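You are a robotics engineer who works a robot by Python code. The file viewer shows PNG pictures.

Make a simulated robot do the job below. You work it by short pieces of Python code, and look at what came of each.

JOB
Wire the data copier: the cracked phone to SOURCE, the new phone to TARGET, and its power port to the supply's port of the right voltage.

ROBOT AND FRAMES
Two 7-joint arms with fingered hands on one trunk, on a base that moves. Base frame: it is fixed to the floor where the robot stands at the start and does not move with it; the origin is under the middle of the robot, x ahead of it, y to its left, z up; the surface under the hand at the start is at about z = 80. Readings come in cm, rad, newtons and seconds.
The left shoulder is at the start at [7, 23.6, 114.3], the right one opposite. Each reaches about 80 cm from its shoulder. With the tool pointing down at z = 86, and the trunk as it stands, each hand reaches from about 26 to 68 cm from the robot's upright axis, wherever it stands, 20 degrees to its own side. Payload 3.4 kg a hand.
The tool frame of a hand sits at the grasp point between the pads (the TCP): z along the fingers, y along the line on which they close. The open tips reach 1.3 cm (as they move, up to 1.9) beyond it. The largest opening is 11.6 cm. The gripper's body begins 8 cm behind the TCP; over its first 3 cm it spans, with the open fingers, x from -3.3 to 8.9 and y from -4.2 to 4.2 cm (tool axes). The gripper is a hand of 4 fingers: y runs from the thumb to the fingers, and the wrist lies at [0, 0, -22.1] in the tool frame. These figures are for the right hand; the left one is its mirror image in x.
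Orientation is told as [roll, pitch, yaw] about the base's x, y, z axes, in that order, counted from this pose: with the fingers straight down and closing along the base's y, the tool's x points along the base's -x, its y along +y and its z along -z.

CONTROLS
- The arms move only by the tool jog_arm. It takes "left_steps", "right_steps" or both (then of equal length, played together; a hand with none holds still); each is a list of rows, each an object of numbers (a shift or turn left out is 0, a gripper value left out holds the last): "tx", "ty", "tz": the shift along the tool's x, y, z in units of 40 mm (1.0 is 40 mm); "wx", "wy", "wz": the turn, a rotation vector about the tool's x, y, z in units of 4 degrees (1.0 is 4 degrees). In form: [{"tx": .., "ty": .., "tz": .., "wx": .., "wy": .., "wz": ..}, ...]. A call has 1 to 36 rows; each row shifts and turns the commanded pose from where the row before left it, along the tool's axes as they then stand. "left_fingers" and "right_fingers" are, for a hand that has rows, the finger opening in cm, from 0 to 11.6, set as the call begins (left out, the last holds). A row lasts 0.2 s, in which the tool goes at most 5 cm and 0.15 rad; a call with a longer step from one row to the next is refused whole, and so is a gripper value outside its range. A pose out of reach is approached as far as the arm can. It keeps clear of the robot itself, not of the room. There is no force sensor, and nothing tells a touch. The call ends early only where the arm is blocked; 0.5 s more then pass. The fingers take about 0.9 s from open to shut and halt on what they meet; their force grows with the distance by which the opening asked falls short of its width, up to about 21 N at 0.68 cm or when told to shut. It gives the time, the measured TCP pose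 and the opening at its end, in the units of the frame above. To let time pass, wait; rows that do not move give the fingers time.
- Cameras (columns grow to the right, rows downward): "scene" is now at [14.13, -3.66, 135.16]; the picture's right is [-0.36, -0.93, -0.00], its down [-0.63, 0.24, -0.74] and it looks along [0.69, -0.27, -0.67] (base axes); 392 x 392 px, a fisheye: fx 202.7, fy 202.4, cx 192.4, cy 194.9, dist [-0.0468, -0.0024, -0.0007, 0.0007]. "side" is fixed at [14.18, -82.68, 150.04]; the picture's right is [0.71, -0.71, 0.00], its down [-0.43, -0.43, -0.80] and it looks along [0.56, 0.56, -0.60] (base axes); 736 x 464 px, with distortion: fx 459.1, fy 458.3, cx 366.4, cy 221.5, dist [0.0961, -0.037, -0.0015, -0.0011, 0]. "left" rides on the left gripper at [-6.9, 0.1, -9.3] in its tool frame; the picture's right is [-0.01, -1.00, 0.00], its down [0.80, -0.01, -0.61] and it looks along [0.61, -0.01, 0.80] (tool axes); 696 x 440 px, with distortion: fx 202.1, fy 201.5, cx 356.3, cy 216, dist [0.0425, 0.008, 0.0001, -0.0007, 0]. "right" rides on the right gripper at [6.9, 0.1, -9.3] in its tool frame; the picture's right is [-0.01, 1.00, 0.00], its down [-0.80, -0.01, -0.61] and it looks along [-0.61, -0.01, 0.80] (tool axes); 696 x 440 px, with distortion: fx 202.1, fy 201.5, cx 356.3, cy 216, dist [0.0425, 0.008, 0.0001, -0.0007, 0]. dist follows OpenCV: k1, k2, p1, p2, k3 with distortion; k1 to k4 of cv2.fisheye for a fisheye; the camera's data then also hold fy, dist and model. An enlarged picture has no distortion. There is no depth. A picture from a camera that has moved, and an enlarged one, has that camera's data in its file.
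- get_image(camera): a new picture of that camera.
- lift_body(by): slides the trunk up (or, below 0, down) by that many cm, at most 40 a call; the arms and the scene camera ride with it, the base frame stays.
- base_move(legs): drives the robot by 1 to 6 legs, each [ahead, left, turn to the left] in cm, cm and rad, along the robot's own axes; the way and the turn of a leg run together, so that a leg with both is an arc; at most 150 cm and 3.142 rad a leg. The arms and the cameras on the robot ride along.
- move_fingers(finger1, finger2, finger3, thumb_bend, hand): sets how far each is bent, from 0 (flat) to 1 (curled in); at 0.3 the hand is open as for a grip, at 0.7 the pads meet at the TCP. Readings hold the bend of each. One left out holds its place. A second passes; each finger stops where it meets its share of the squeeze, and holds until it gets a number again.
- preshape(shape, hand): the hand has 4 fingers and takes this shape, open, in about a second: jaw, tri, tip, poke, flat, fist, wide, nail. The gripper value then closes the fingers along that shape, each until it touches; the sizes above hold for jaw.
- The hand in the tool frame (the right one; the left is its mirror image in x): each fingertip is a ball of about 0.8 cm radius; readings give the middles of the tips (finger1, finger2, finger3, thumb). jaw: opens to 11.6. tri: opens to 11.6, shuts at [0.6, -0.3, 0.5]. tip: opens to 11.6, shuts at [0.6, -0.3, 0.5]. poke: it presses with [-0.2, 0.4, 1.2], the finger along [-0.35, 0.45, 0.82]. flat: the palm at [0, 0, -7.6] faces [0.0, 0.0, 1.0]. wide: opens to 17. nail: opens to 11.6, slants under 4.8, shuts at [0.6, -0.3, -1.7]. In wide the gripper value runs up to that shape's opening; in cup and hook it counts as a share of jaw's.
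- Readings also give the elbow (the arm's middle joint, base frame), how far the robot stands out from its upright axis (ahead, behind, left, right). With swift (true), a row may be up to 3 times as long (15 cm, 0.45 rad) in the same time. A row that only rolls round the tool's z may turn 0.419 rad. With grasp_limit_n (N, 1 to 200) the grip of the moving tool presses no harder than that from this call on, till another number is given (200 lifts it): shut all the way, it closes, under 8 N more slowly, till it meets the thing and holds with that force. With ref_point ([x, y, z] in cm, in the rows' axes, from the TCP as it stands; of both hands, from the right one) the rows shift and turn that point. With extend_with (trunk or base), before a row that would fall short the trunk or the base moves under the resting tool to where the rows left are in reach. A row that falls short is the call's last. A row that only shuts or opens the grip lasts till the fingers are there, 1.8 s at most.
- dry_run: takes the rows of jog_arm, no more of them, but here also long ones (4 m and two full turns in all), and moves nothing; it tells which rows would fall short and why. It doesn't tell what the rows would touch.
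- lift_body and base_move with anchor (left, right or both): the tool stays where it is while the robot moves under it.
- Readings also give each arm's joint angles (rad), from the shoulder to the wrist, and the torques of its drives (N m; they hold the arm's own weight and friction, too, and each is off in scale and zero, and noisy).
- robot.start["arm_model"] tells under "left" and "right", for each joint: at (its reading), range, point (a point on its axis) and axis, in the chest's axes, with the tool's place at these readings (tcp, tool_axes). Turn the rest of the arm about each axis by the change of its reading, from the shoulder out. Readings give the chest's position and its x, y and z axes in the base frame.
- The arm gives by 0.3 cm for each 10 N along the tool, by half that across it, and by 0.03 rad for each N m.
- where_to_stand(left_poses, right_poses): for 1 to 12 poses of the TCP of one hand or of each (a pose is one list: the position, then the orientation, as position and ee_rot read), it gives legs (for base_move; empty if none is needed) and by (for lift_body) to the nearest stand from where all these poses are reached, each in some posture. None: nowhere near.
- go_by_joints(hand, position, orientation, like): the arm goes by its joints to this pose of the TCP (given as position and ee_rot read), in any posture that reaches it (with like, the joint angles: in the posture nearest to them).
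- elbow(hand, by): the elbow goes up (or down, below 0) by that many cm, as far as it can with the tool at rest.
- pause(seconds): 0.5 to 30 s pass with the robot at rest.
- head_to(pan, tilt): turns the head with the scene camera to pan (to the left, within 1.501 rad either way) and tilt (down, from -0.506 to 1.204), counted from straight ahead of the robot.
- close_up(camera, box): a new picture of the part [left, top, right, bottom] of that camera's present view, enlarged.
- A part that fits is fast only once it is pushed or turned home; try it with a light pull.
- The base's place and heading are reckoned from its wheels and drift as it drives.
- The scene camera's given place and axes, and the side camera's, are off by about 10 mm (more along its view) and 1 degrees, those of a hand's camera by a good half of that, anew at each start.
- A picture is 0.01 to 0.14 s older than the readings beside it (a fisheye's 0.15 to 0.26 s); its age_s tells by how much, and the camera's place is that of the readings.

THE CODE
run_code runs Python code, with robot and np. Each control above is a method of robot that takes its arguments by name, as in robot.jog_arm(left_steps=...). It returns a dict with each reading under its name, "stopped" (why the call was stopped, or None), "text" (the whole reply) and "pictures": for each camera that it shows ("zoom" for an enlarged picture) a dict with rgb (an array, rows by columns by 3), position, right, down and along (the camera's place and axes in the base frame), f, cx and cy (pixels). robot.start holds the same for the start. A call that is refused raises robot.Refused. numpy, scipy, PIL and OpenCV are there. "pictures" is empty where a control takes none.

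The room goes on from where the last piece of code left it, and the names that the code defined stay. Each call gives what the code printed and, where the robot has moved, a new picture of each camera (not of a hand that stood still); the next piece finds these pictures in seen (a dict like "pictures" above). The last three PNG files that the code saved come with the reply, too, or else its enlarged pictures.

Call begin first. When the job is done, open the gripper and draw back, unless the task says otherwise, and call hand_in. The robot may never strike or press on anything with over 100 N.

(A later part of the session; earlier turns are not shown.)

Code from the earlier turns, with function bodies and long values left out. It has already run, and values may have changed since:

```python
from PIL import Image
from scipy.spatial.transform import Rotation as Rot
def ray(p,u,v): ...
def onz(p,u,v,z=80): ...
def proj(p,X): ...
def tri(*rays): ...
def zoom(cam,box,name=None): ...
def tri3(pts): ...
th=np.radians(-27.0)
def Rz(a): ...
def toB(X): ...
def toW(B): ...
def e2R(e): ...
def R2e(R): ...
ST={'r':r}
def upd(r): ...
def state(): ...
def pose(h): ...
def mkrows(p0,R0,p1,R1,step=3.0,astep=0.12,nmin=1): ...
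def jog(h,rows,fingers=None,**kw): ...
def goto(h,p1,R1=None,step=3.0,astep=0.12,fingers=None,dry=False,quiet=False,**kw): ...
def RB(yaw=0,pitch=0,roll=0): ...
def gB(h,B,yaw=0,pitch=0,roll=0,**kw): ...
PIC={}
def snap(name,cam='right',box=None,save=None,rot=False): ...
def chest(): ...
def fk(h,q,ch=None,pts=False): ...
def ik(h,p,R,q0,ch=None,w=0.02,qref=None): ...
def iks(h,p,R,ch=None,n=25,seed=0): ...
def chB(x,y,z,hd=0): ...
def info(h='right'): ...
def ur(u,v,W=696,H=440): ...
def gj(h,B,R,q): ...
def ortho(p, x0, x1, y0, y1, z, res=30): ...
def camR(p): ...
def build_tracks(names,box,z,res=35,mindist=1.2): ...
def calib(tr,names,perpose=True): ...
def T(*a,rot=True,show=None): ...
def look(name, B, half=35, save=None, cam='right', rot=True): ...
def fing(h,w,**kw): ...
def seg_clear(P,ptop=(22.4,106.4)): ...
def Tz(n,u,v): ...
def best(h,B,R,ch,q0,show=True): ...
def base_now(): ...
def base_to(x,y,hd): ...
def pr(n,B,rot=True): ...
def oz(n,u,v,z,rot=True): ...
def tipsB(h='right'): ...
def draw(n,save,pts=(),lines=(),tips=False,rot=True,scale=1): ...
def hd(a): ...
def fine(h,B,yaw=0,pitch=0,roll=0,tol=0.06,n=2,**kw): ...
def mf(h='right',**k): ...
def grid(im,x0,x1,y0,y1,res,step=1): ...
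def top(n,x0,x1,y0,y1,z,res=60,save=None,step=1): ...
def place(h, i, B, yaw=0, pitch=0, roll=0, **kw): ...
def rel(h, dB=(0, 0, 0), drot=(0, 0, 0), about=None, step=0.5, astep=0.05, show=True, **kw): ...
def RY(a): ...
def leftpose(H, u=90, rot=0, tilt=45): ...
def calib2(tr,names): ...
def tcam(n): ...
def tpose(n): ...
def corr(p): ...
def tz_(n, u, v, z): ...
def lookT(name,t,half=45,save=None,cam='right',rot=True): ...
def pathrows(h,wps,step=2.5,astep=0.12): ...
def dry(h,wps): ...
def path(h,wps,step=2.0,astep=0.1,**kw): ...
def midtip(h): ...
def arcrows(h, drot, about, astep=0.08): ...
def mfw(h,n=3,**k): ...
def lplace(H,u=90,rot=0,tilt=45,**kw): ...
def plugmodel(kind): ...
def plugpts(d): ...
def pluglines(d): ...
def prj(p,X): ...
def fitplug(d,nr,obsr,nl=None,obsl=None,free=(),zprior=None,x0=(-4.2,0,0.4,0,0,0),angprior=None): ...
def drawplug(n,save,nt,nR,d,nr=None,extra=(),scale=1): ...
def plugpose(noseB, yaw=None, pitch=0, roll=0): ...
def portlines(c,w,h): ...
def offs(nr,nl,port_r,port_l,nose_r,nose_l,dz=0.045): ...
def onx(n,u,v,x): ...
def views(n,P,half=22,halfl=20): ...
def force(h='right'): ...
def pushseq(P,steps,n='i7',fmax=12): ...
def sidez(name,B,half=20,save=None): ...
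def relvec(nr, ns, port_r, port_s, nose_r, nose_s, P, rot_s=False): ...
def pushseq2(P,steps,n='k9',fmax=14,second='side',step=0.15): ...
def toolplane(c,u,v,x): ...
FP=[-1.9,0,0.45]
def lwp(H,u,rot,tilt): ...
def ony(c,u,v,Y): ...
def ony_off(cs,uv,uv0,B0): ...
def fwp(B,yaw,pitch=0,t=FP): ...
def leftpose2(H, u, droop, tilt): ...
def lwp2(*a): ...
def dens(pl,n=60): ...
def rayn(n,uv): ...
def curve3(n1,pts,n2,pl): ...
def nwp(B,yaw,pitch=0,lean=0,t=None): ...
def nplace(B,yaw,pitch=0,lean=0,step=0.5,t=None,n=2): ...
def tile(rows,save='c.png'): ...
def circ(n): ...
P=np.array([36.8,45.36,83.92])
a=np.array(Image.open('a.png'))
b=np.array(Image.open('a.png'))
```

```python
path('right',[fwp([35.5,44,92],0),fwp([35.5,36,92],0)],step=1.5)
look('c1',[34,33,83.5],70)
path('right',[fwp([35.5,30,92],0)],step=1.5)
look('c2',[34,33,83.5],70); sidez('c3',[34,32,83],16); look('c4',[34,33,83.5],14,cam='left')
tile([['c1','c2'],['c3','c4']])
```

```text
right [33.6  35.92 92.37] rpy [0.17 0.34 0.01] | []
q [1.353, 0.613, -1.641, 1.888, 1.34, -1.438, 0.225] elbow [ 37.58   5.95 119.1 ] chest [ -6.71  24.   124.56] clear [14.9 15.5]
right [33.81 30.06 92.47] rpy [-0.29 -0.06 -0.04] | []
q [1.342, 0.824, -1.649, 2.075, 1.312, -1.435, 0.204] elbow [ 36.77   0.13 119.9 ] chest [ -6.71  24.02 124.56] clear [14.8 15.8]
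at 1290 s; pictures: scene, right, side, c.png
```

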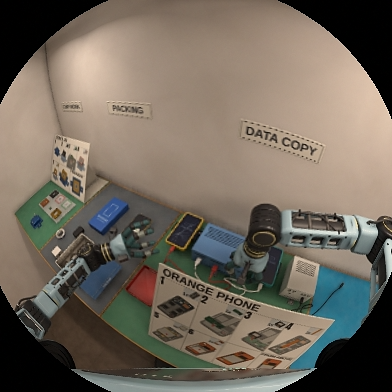

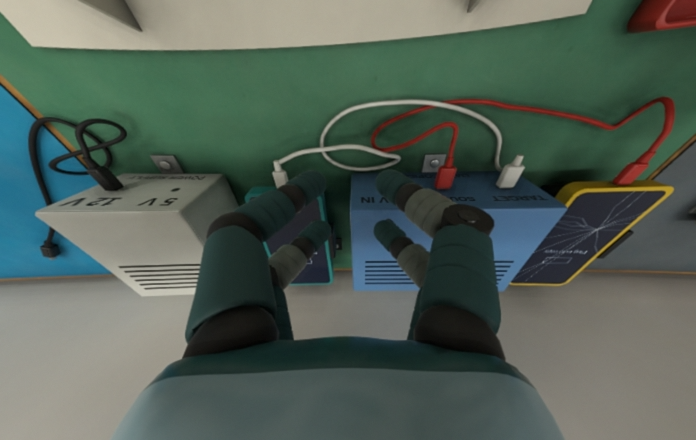

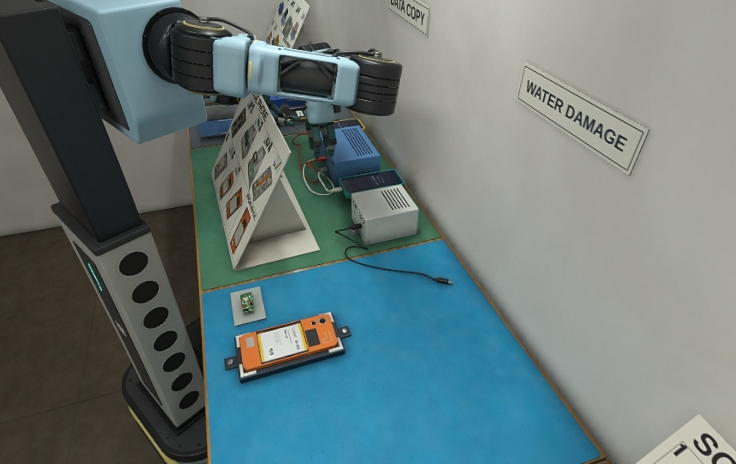

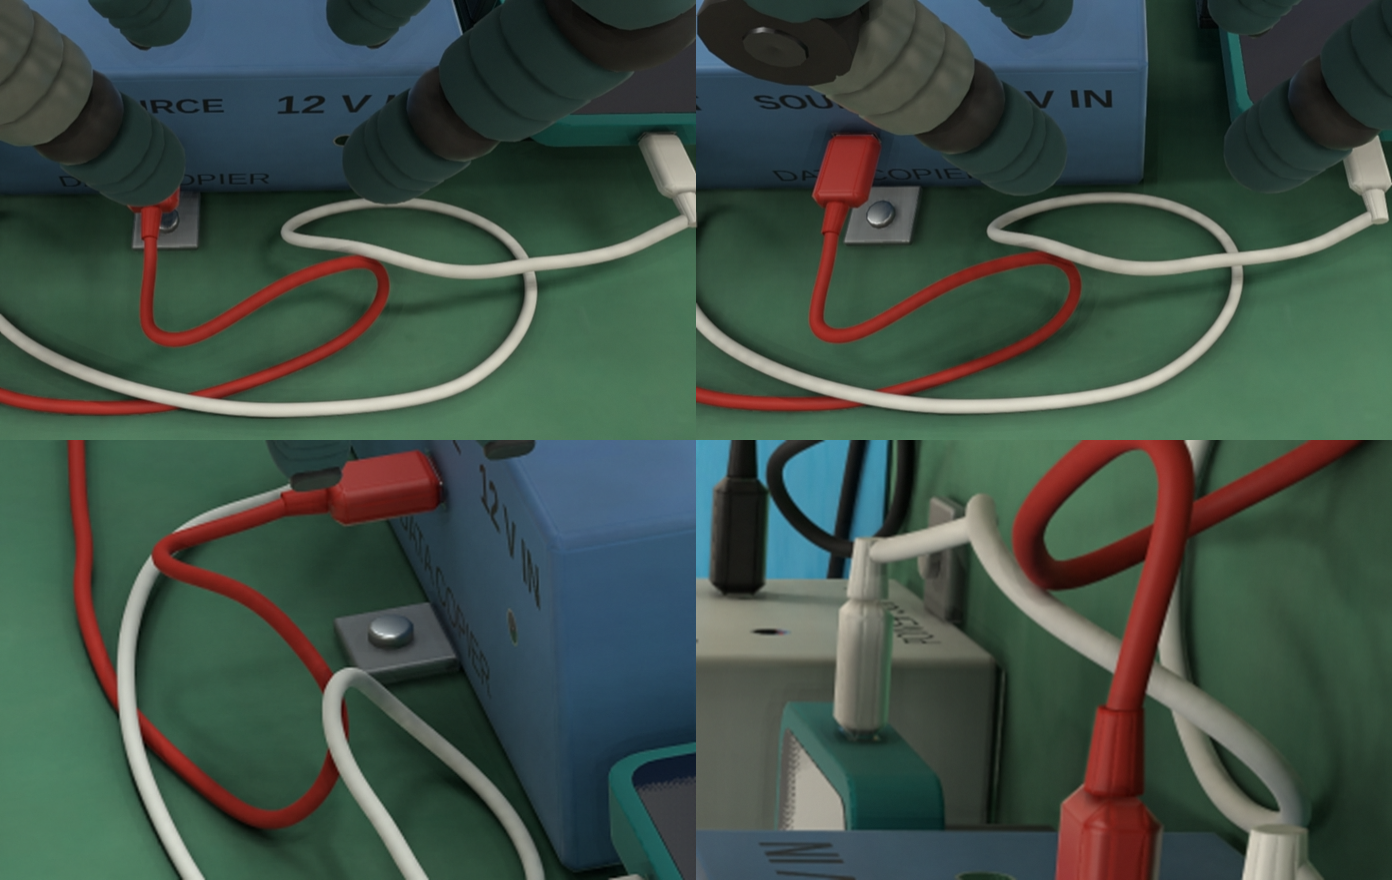

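```python
fing('right',2.2,grasp_limit_n=10)
wps=[fwp([37,18,94],0),fwp([41,0,94],-15),fwp([47,-11.3,88],-33)]
dry('right',wps); path('right',wps,step=2)
look('b1',[49,-12.7,80.6],34,save='c.png'); top('b1',45,53,-17,-9,80.9,res=80,save='b.png')
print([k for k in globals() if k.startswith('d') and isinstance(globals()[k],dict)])
```

```text
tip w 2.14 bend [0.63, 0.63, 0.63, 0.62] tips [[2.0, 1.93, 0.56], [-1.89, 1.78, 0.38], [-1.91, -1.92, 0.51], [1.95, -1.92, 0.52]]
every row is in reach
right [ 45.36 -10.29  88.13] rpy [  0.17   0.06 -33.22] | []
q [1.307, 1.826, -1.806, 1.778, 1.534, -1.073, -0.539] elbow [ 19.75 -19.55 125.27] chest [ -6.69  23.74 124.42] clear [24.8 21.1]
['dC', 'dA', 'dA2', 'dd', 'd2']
at 1297 s; pictures: scene, right, side, c.png, b.png
```

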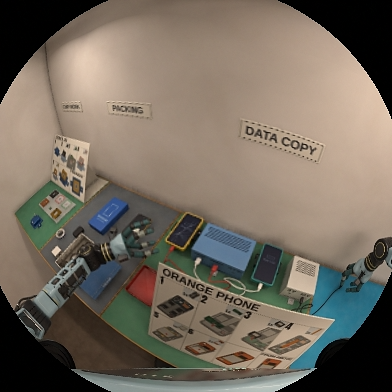

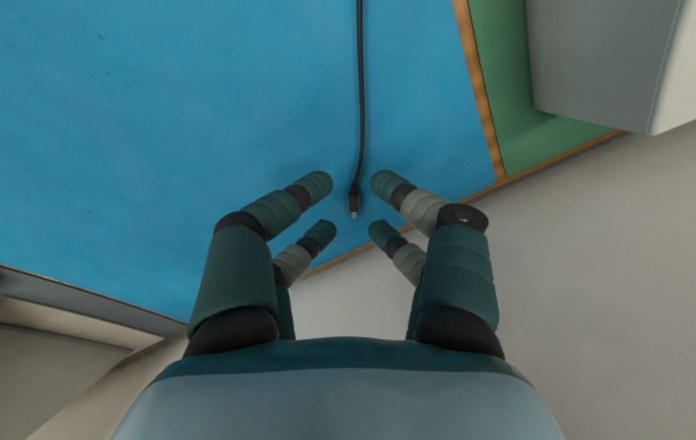

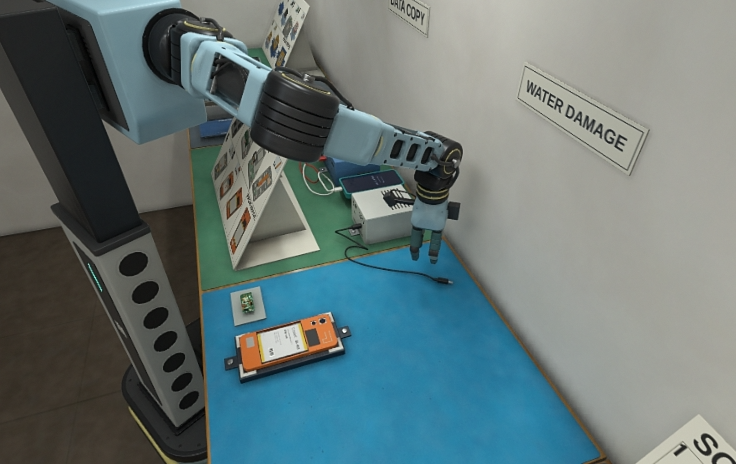

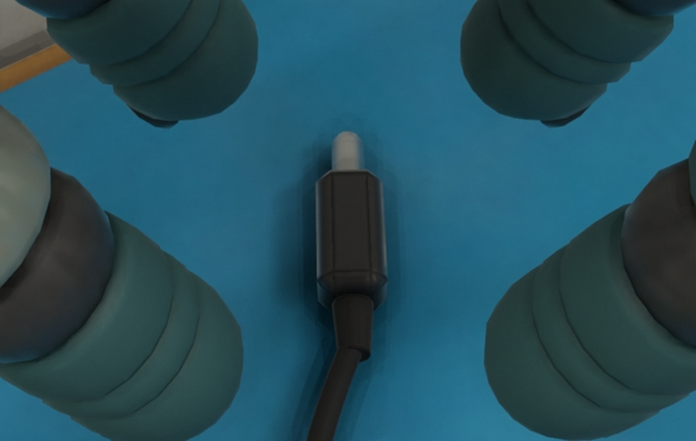

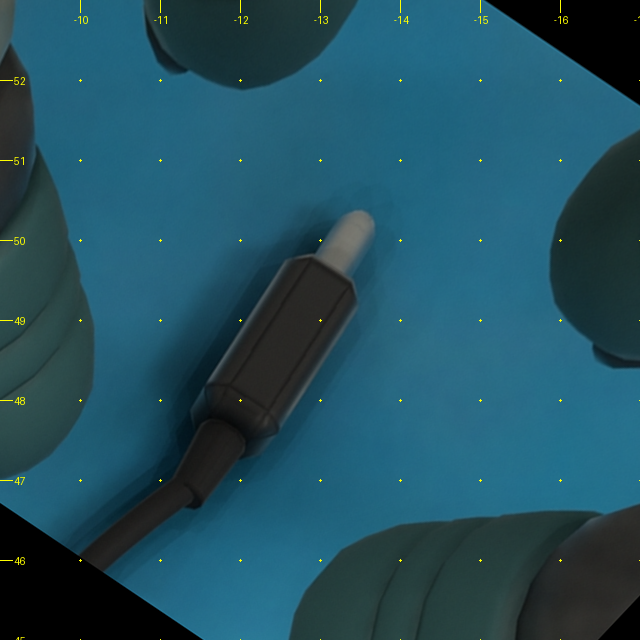

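```python
G=np.array([48.2,-12.19]); u=-32
fing('right',1.9)
place('right',FP,[G[0],G[1],82.5],u,5,step=1,n=1)
place('right',FP,[G[0],G[1],81.0],u,5,step=0.3,n=1); print(tipsB('right'),ST['r']['right_fingertips'])
lookT('w5',[-2.3,0,0.6],30); sidez('s4',[48.5,-12.4,81],10)
tile([['w5','s4']])
```

```text
tip w 1.76 bend [0.64, 0.64, 0.64, 0.64] tips [[1.85, 1.72, 0.41], [-1.88, 1.71, 0.44], [-1.95, -1.62, 0.53], [1.88, -1.75, 0.51]]
right at [ 46.74 -11.19  83.15] err [0.12 0.02 0.04] ang [-0.34 -0.01 -0.28] None
right at [ 46.53 -11.33  81.57] err [-0.09 -0.12 -0.04] ang [-0.17 -0.05 -0.23] None
[[ 45.83  -8.83  81.24]
 [ 49.   -10.86  80.97]
 [ 47.16 -13.77  80.95]
 [ 43.95 -11.83  81.24]] [[1.9, 1.74, 0.49], [-1.88, 1.71, 0.44], [-1.88, -1.73, 0.47], [1.88, -1.8, 0.5]]
at 1302 s; pictures: scene, right, side, c.png
```

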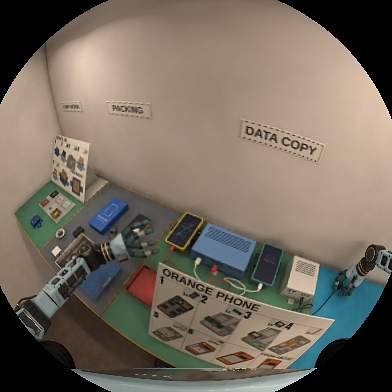

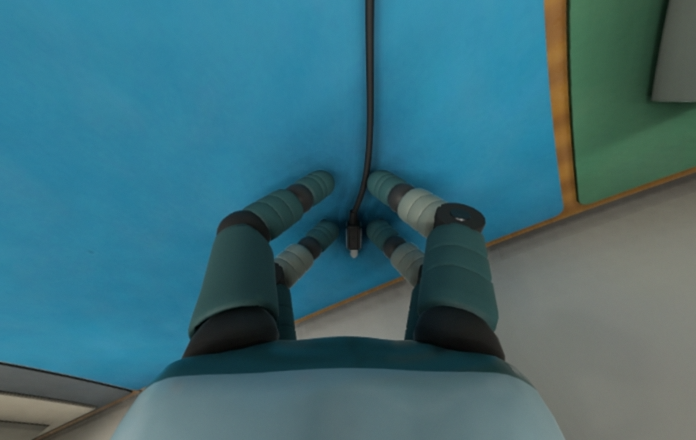

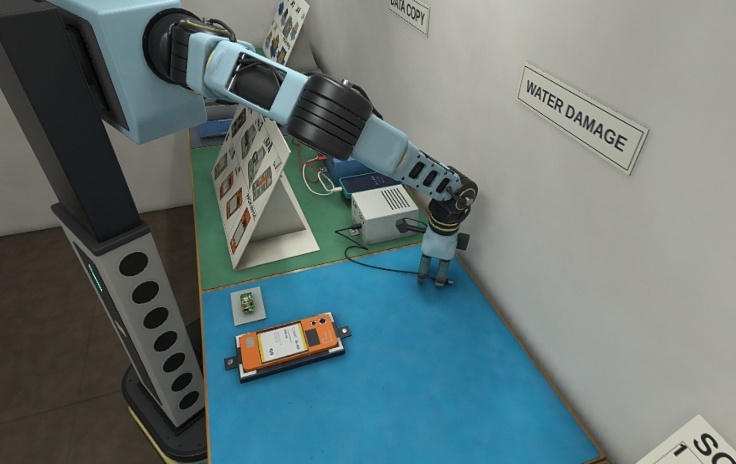

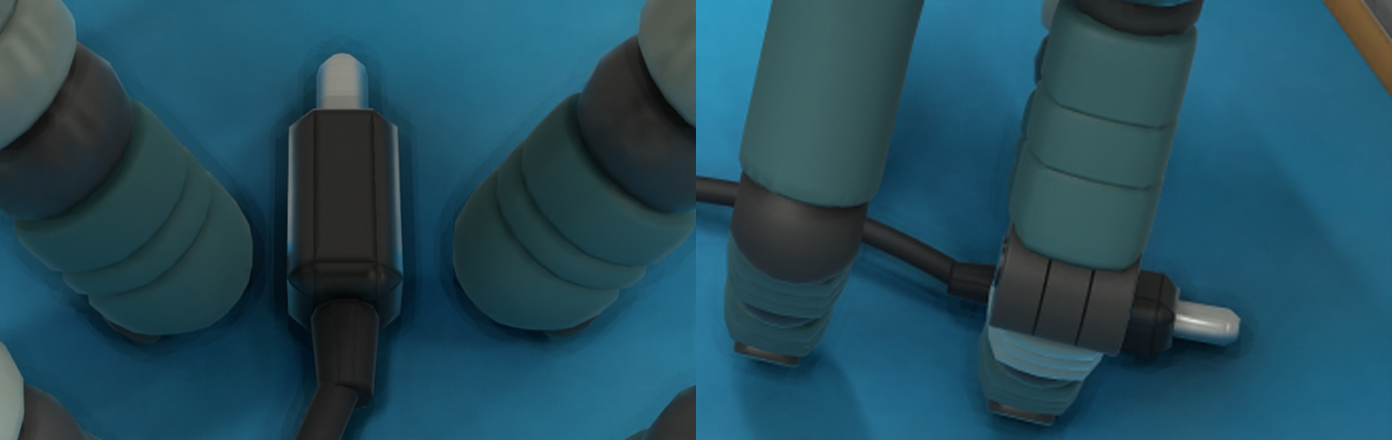

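```python
rel('right',0.06*hd(u+90)+[0,0,-0.17],step=0.1); print(tipsB('right')[1:3],ST['r']['right_fingertips'])
fing('right',0,grasp_limit_n=12)
lookT('w5',[-2.6,0,0.6],26); print(tipsB('right')[1:3])
rel('right',[0,0,1.5],step=0.4); print(ST['r']['right_fingertips'])
upd(robot.pause(seconds=2))
lookT('w6',[-2.6,0,0.6],26); sidez('s4',[48.5,-12.4,82.3],10)
tile([['w5','w6'],['s4','s4']])
```

```text
right [ 46.62 -11.27  81.49] rpy [ -0.23   4.87 -32.24] w 1.77
[[ 49.08 -10.81  80.89]
 [ 47.25 -13.72  80.87]] [[1.9, 1.74, 0.49], [-1.88, 1.71, 0.44], [-1.88, -1.73, 0.47], [1.88, -1.8, 0.5]]
tip w 0.01 bend [0.69, 0.65, 0.68, 0.7] tips [[1.92, 0.81, 0.67], [-1.88, 1.56, 0.47], [-1.9, -1.09, 0.38], [1.89, -0.4, 0.63]]
[[ 49.15 -10.78  81.08]
 [ 47.77 -13.04  81.16]]
right [ 46.51 -11.45  82.91] rpy [ -0.29   4.81 -32.3 ] w 0.01
[[1.91, 0.85, 0.61], [-1.88, 1.23, 0.35], [-1.89, -0.95, 0.37], [1.84, -0.24, 0.54]]
at 1310 s; pictures: scene, right, side, c.png
```

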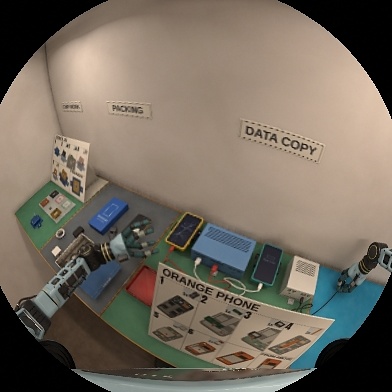

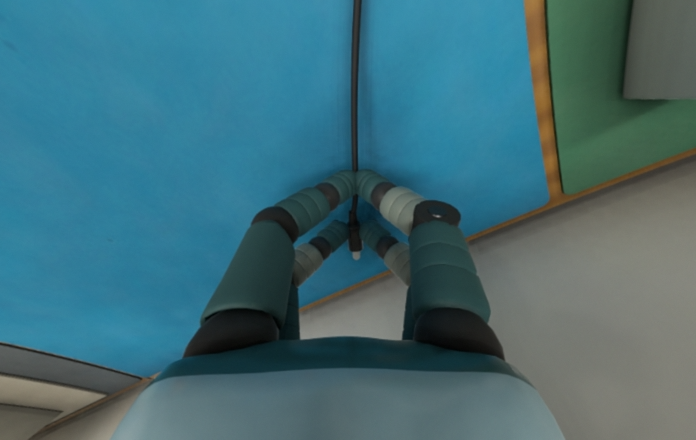

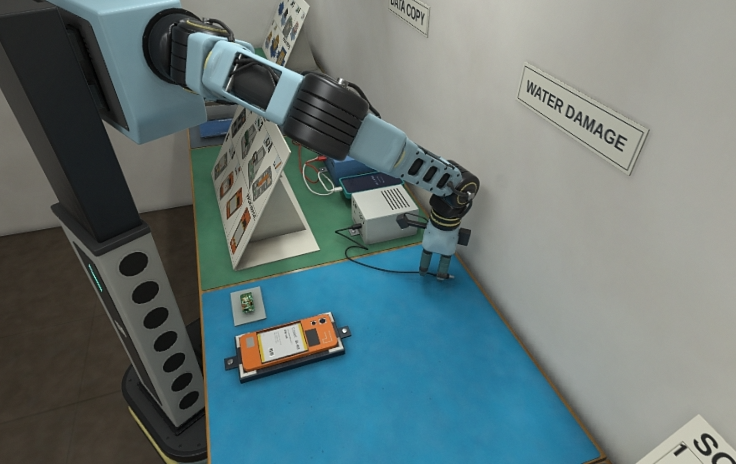

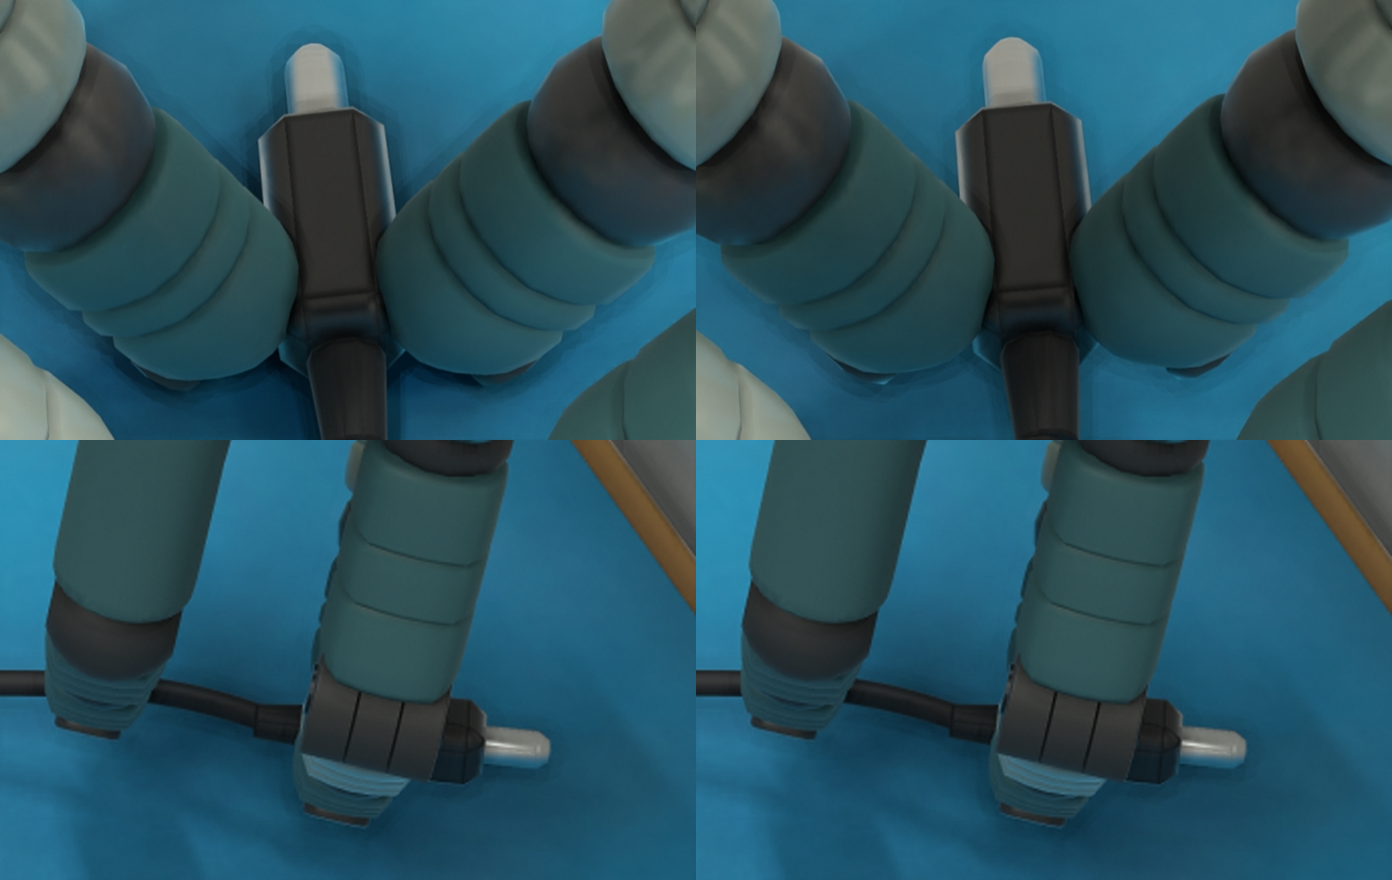

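```python
wps=[fwp([45,-11,88],-25,4),fwp([37,-7,89],15,2),fwp([32,0,89],55,2),fwp([31.3,10,89],72,2)]
dry('right',wps); path('right',wps,step=1.0,astep=0.06); print(ST['r']['right_fingertips'])
snap('s',cam='side',box=[280,160,460,330]); lookT('w6',[-2.6,0,0.6],26); tile([['s','w6']])
```

```text
every row is in reach
right [30.69  8.42 89.36] rpy [-0.11  2.06 72.32] | []
q [1.124, 1.679, -1.702, 2.496, 1.122, -1.232, -1.435] elbow [ 23.8  -18.06 123.78] chest [ -6.63  23.8  124.27] clear [10.1 20.4]
[[1.91, 0.85, 0.61], [-1.88, 1.23, 0.35], [-1.89, -0.95, 0.37], [1.84, -0.24, 0.54]]
at 1324 s; pictures: scene, right, side, c.png
```

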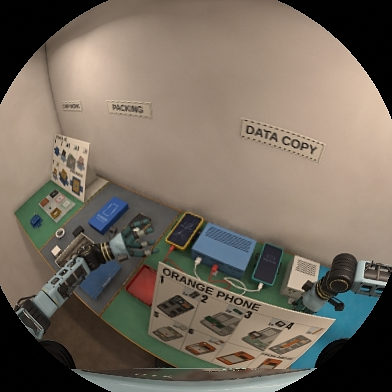

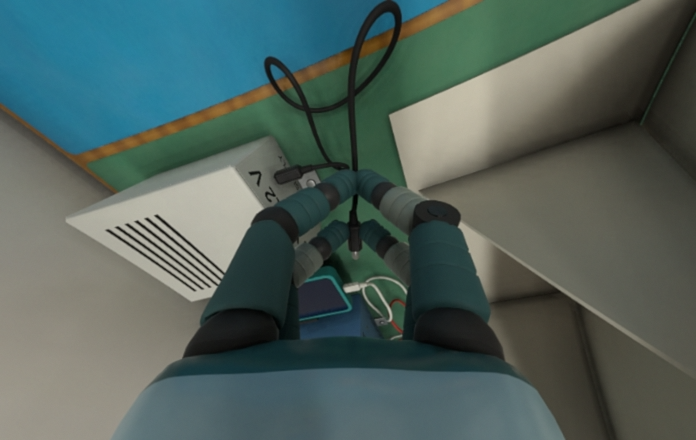

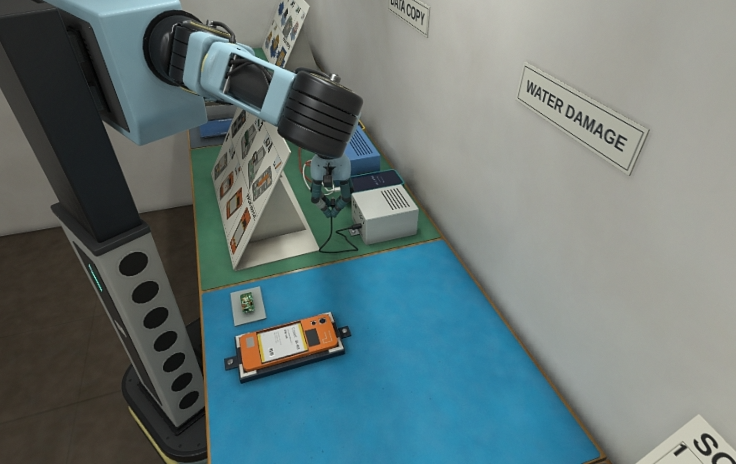

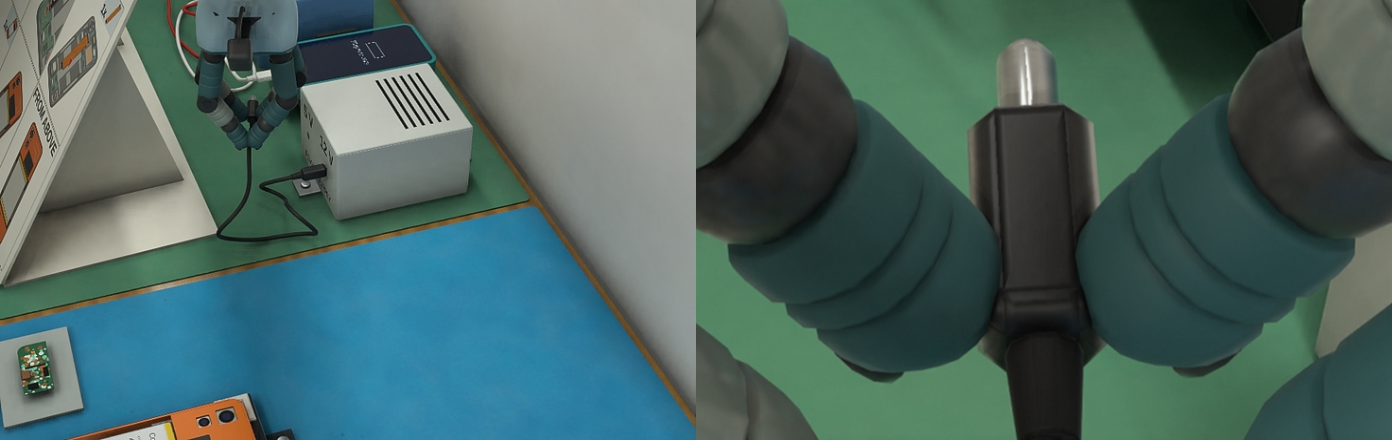

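```python
wps=[fwp([31.3,22,89],70,2),fwp([31.8,29,89],45,3),fwp([32.3,32.5,88],10,4),fwp([32.4,33,87],-2,4)]
dry('right',wps); path('right',wps,step=0.9,astep=0.06); print(ST['r']['right_fingertips'])
wl=[lwp([31,56,94],85,-90,30),lwp([30.5,50,94],85,-90,30)]; dry('left',wl); path('left',wl,step=1.5)
p,R=pose('right'); c=toB(p+R@[-3.4,0,0.7])
lookT('f1',[-3.2,0,0.6],22); look('f2',c,12,cam='left')
snap('s',cam='side',box=[280,130,440,290]); sidez('f3',c,8); tile([['f1','f2'],['s','f3']])
```

```text
every row is in reach
right [30.59 33.04 87.78] rpy [ 0.    4.13 -2.28] | []
q [1.148, 0.691, -1.585, 1.958, 1.225, -1.415, 0.258] elbow [ 36.12   2.84 115.53] chest [ -6.61  23.87 124.73] clear [11.5 13.2]
[[1.91, 0.85, 0.61], [-1.88, 1.23, 0.35], [-1.89, -0.95, 0.37], [1.84, -0.24, 0.54]]
every row is in reach
left [31.12 51.83 94.09] rpy [-90.18   0.06  55.02] | []
q [0.077, 0.702, -0.609, 1.684, -0.607, 0.6, -1.972] elbow [-16.27  64.25 103.02] chest [ -6.61  23.86 124.73] clear [21.2 36. ]
at 1335 s; pictures: scene, right, left, side, c.png
```

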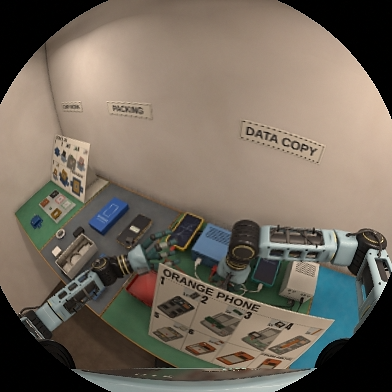

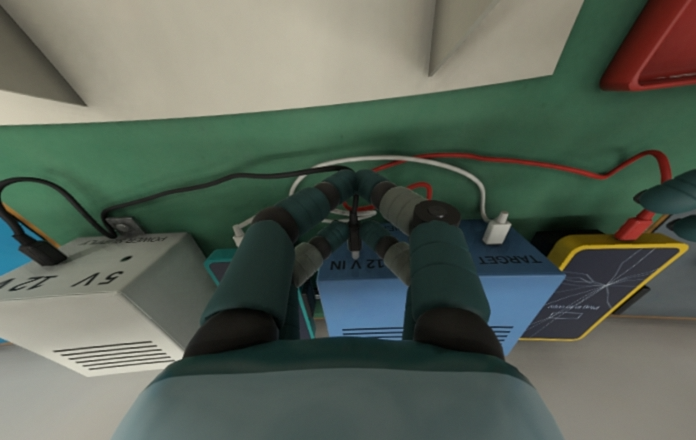

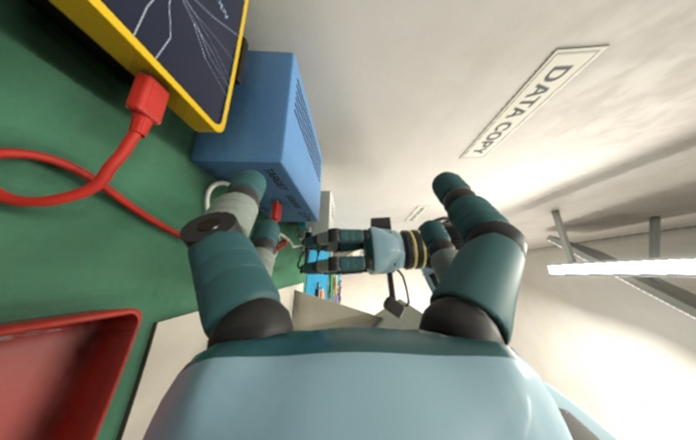

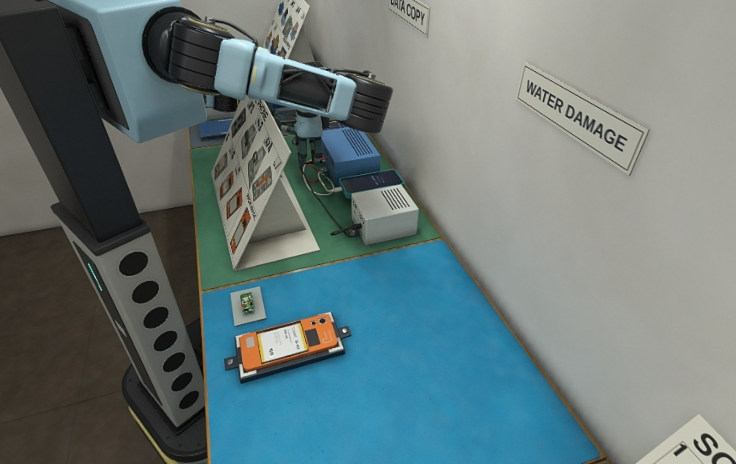

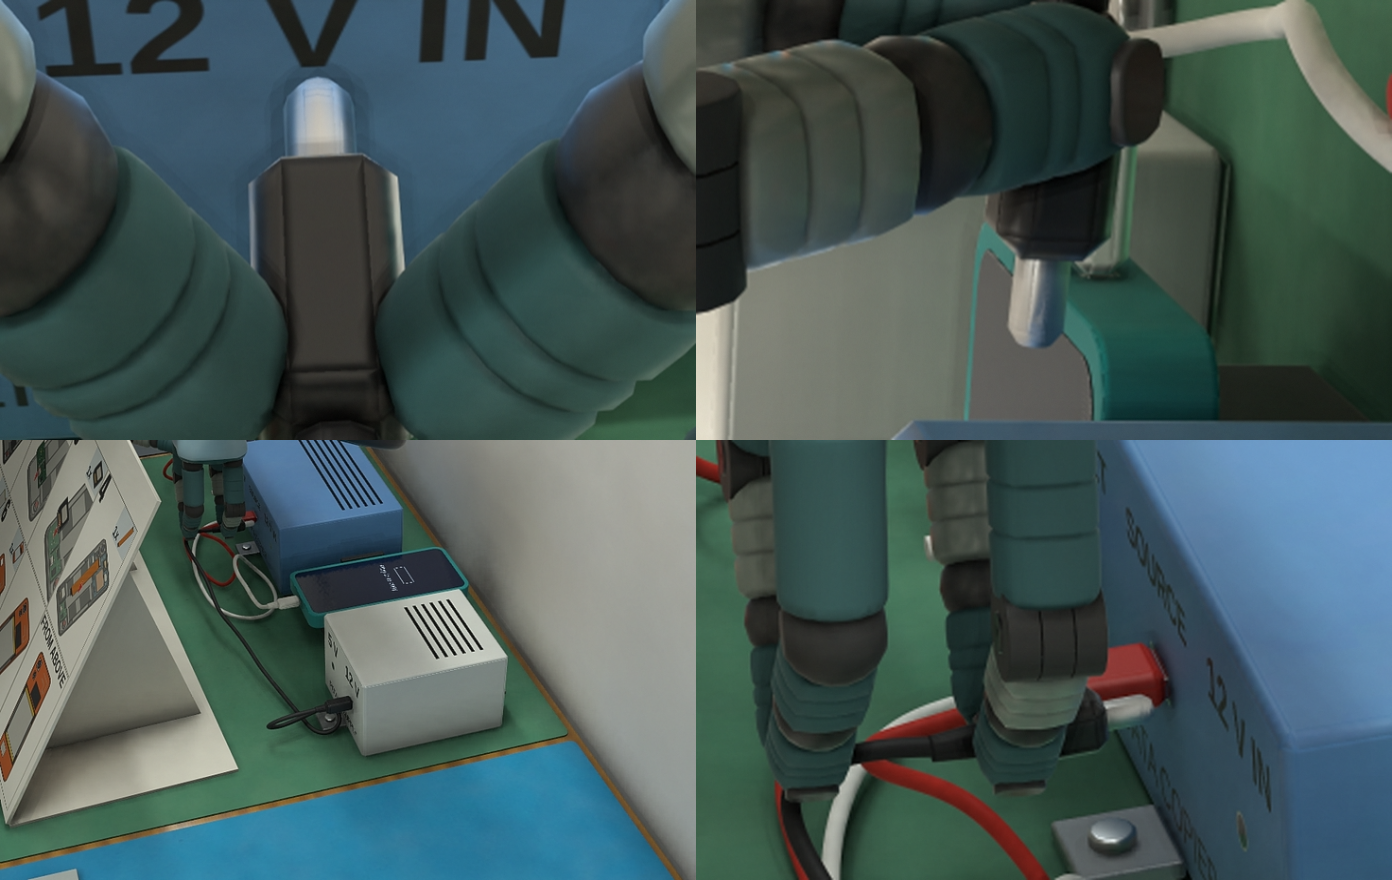

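```python
def plane(n,a,b):
    p=corr(PIC[n]);Hh,Ww=p['rgb'].shape[:2]
    d1=ray(p,*ur(*a,Ww,Hh))[1]; d2=ray(p,*ur(*b,Ww,Hh))[1]; v=np.cross(d1,d2); return Rz(th).T@v/np.linalg.norm(v)
n1=plane('f1',(322,156),(333,372))
for a,b in(((348,261),(338,335)),((422,150),(414,235)),((320,260),(312,320)),((375,262),(367,325))):
    v=np.cross(n1,plane('f2',a,b)); v=v/np.linalg.norm(v)*np.sign(v[0]); print('yaw',np.degrees(np.arctan2(v[1],v[0])),'up',np.degrees(np.arcsin(v[2])))
c0=T(('f1',318,108),('f2',339,322),show='barrel end centre')
p,R=pose('right'); print(R.T@(toW(c0)-p))
```

```text
yaw -0.7857078320092167 up 3.178395550890185
yaw -0.8782312872099308 up 0.5245718662932143
yaw -0.7837405945796367 up 3.2347135201539565
yaw -0.8069193275861466 up 2.570785557018991
barrel end centre [34.97 33.03 86.99] [0.01 0.01]
[-4.38  0.19  0.58]
at 1335 s; pictures: none, as the robot has not moved
```

```python
p,R=pose('right'); Rt=Rot.from_rotvec(Rz(th)@np.radians([0,2.2,1.1])).as_matrix()@R
nt=np.array([-4.53,0.19,0.56]); P=np.array([36.75,33.0,84.0])
pt=toW(P+[-0.9,0,0])-Rt@nt
goto('right',pt-Rz(th)@np.array([0.5,0,-1.0]),Rt,step=0.5,astep=0.02); goto('right',pt,Rt,step=0.3)
print(ST['r']['right_fingertips'],force())
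look('k1',P+[-0.5,0,0],18); look('k1l',P+[-0.6,0,0],8,cam='left'); sidez('k1s',P+[-0.8,0,0],6); sidez('k2s',P+[-3,0,-1],14)
tile([['k1','k1l'],['k1s','k2s']])
```

```text
right at B [30.88 32.96 85.92] err [ 0.01  0.07 -0.13] ang err 0.45 deg w 0.01
right at B [31.41 32.81 85.03] err [-0.03 -0.07 -0.02] ang err 0.24 deg w 0.01
[[1.91, 0.85, 0.61], [-1.88, 1.23, 0.35], [-1.89, -0.95, 0.37], [1.84, -0.24, 0.54]] [-0.49 -0.07]
at 1338 s; pictures: scene, right, side, c.png
```

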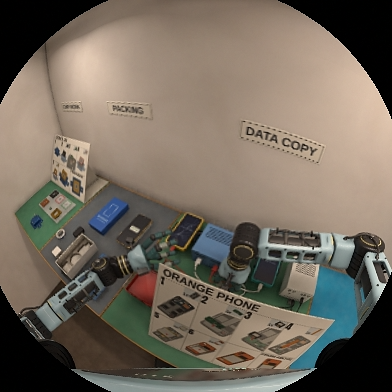

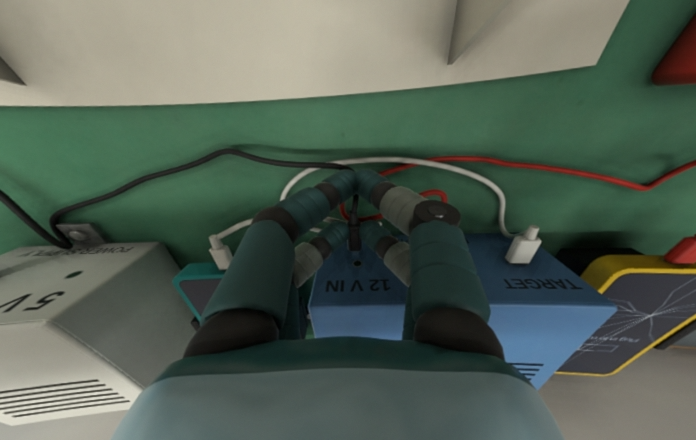

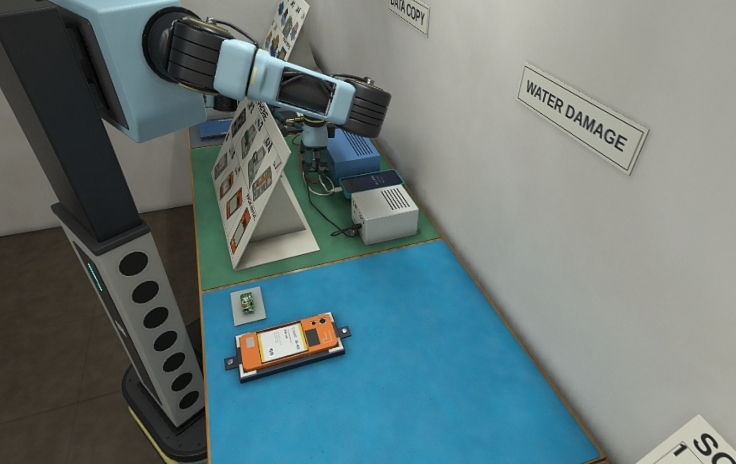

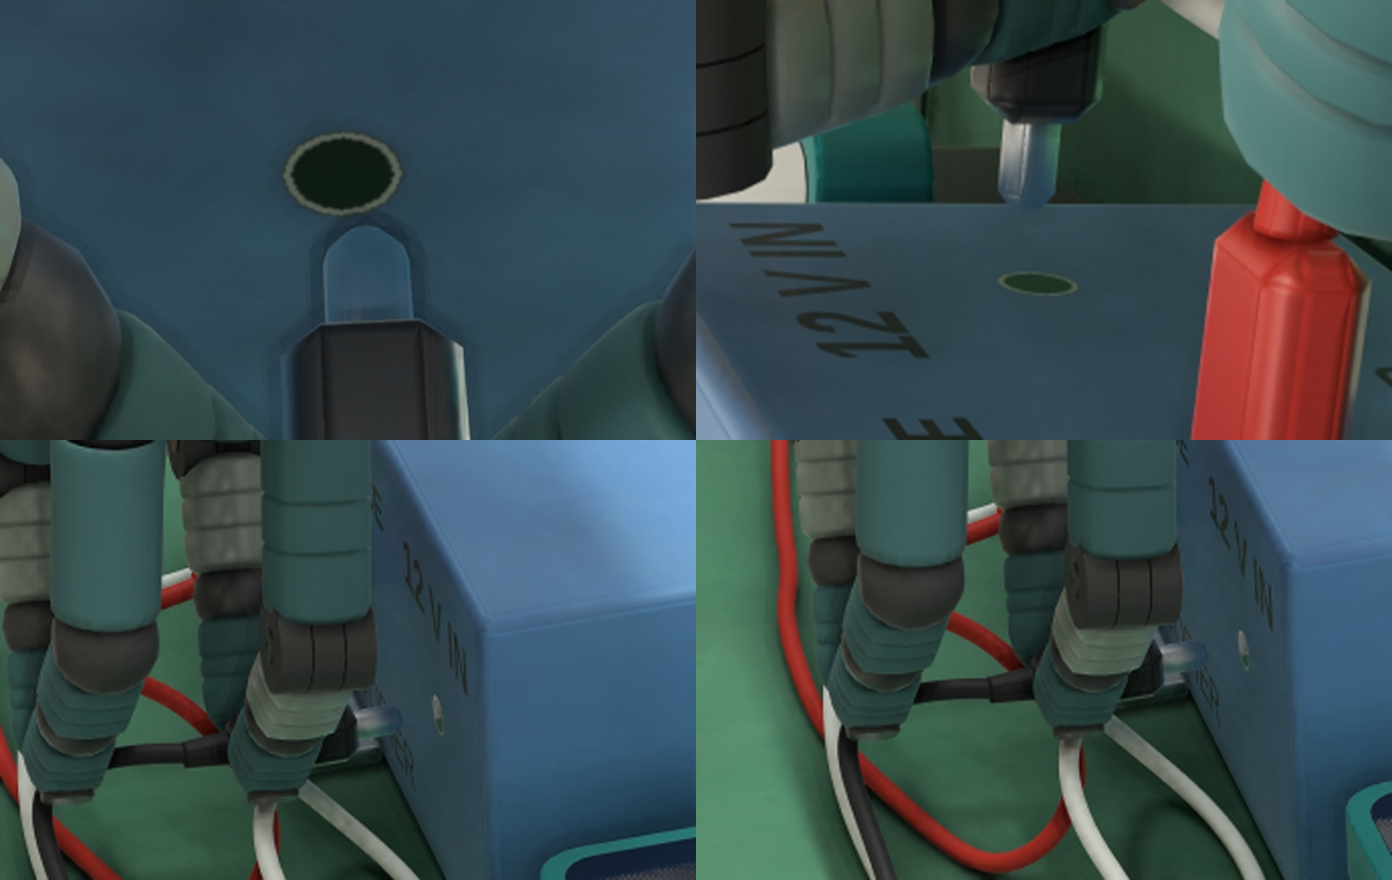

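```python
d=offs('k1','k1l',(342,173),(342,283),(366,246),(331,204),dz=0.0)
rel('right',d-[0.22,0,0],step=0.15)
look('k1',P+[-0.3,0,0],14); look('k1l',P+[-0.4,0,0],7,cam='left')
tile([['k1','k1l']]); print(force())
```

```text
port [36.76 33.02 83.97] [0.05 0.05]
nose top edge [35.98 32.89 84.12] [0.05 0.05]
port - nose [ 0.78  0.14 -0.15]
right [31.87 33.06 85.09] rpy [ 0.17  6.36 -0.85] w 0.01
[-0.57 -0.2 ]
at 1339 s; pictures: scene, right, side, c.png
```

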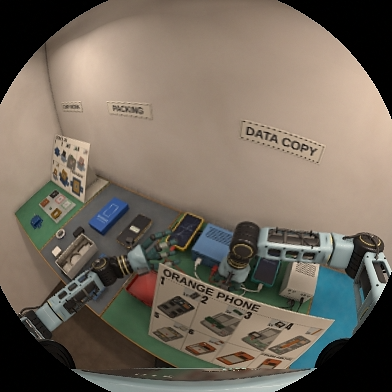

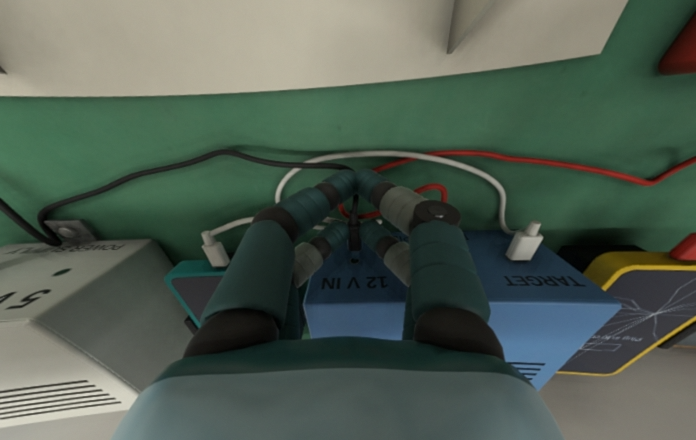

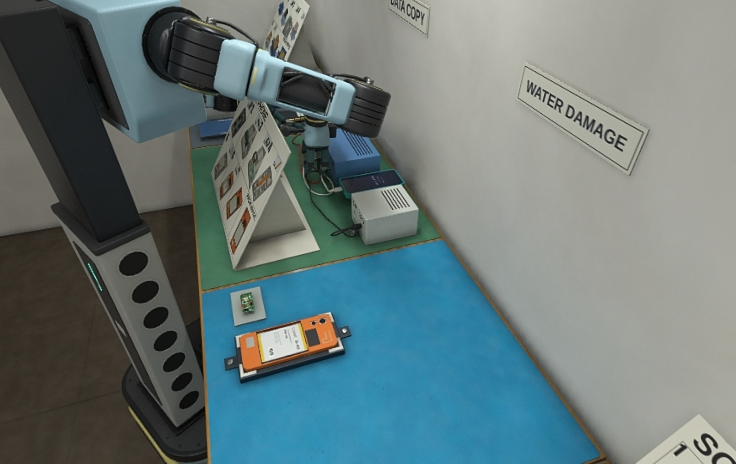

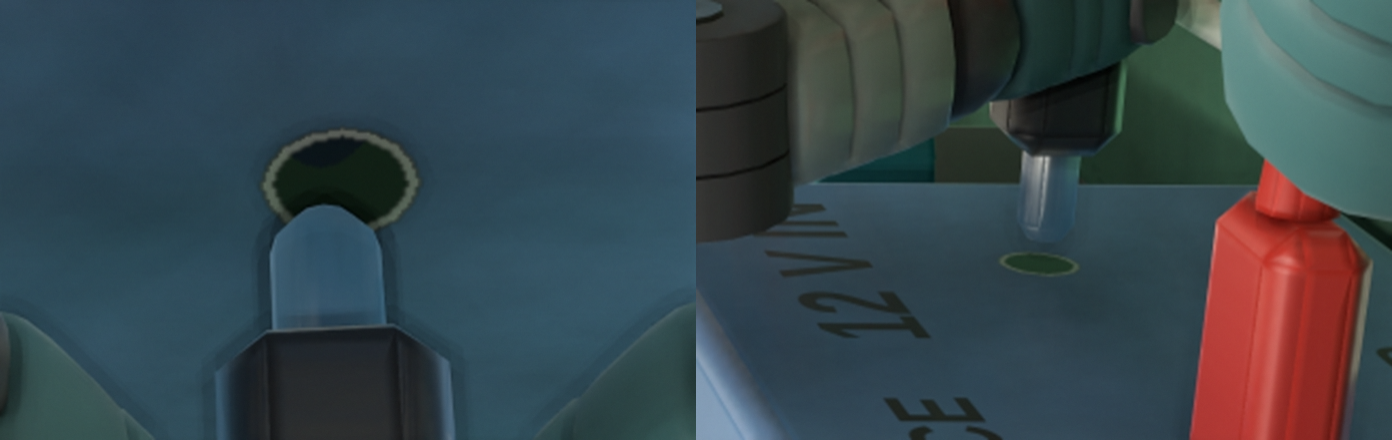

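```python
d=offs('k1','k1l',(341,184),(343,264),(326,231),(349,238),dz=0.0)
rel('right',d+[0.02,0,0],step=0.08); print(force())
look('k1',P+[-0.3,0,0],14); look('k1l',P+[-0.4,0,0],7,cam='left')
tile([['k1','k1l']])
```

```text
port [36.77 33.02 83.98] [0.04 0.04]
nose top edge [36.47 33.11 83.97] [0.05 0.05]
port - nose [ 0.3  -0.08  0.01]
right [32.26 32.84 85.04] rpy [ 0.17  6.36 -0.85] w 0.01
[-0.34 -0.53]
at 1340 s; pictures: scene, side, c.png
```

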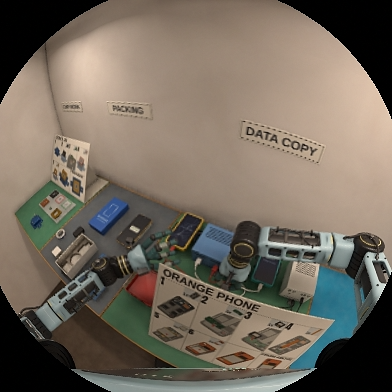

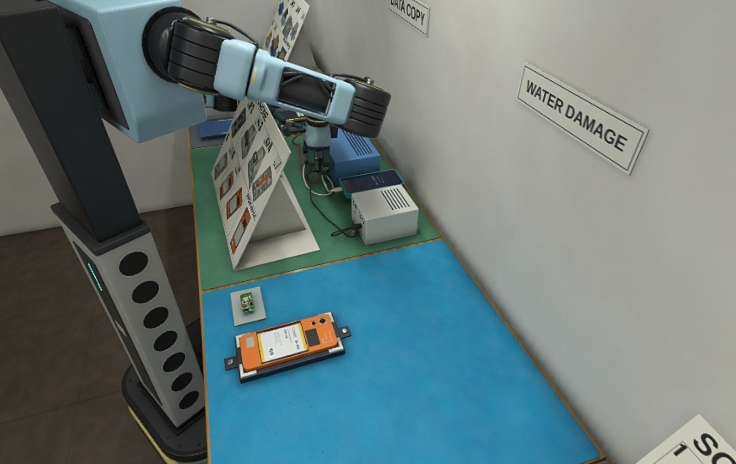

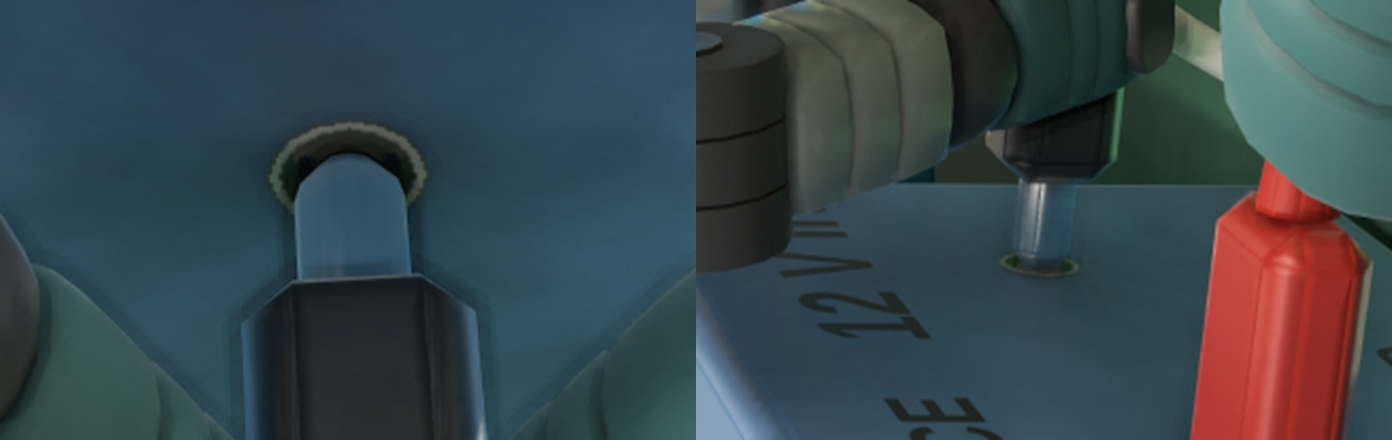

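```python
rel('right',[0.3,0,0],step=0.1); print(force())
fing('right',0,grasp_limit_n=200)
pushseq2(P,[[0.3,0,0],[0.35,0,0],[0.35,0,0]],second='left')
```

```text
right [32.42 32.85 85.02] rpy [ 0.17  6.36 -0.85] w 0.01
[ 2.21 -0.64]
tip w 0.01 bend [0.7, 0.68, 0.7, 0.7] tips [[1.91, 0.85, 0.61], [-1.88, 1.23, 0.35], [-1.86, -0.98, 0.44], [1.89, -0.18, 0.49]]
[0.3 0.  0. ] tcp [32.6  32.96 85.04] F [ 4.66 -0.16] [[-1.88, 1.23, 0.35], [-1.86, -0.98, 0.44]]
[0.35 0.   0.  ] tcp [32.85 32.97 85.1 ] F [9.63 0.06] [[-1.86, 1.1, 0.38], [-1.86, -0.98, 0.44]]
[0.35 0.   0.  ] tcp [33.21 32.95 84.98] F [ 7.82 -0.69] [[-1.86, 1.1, 0.38], [-1.86, -0.98, 0.44]]
at 1344 s; pictures: scene, right, side, a.png
```

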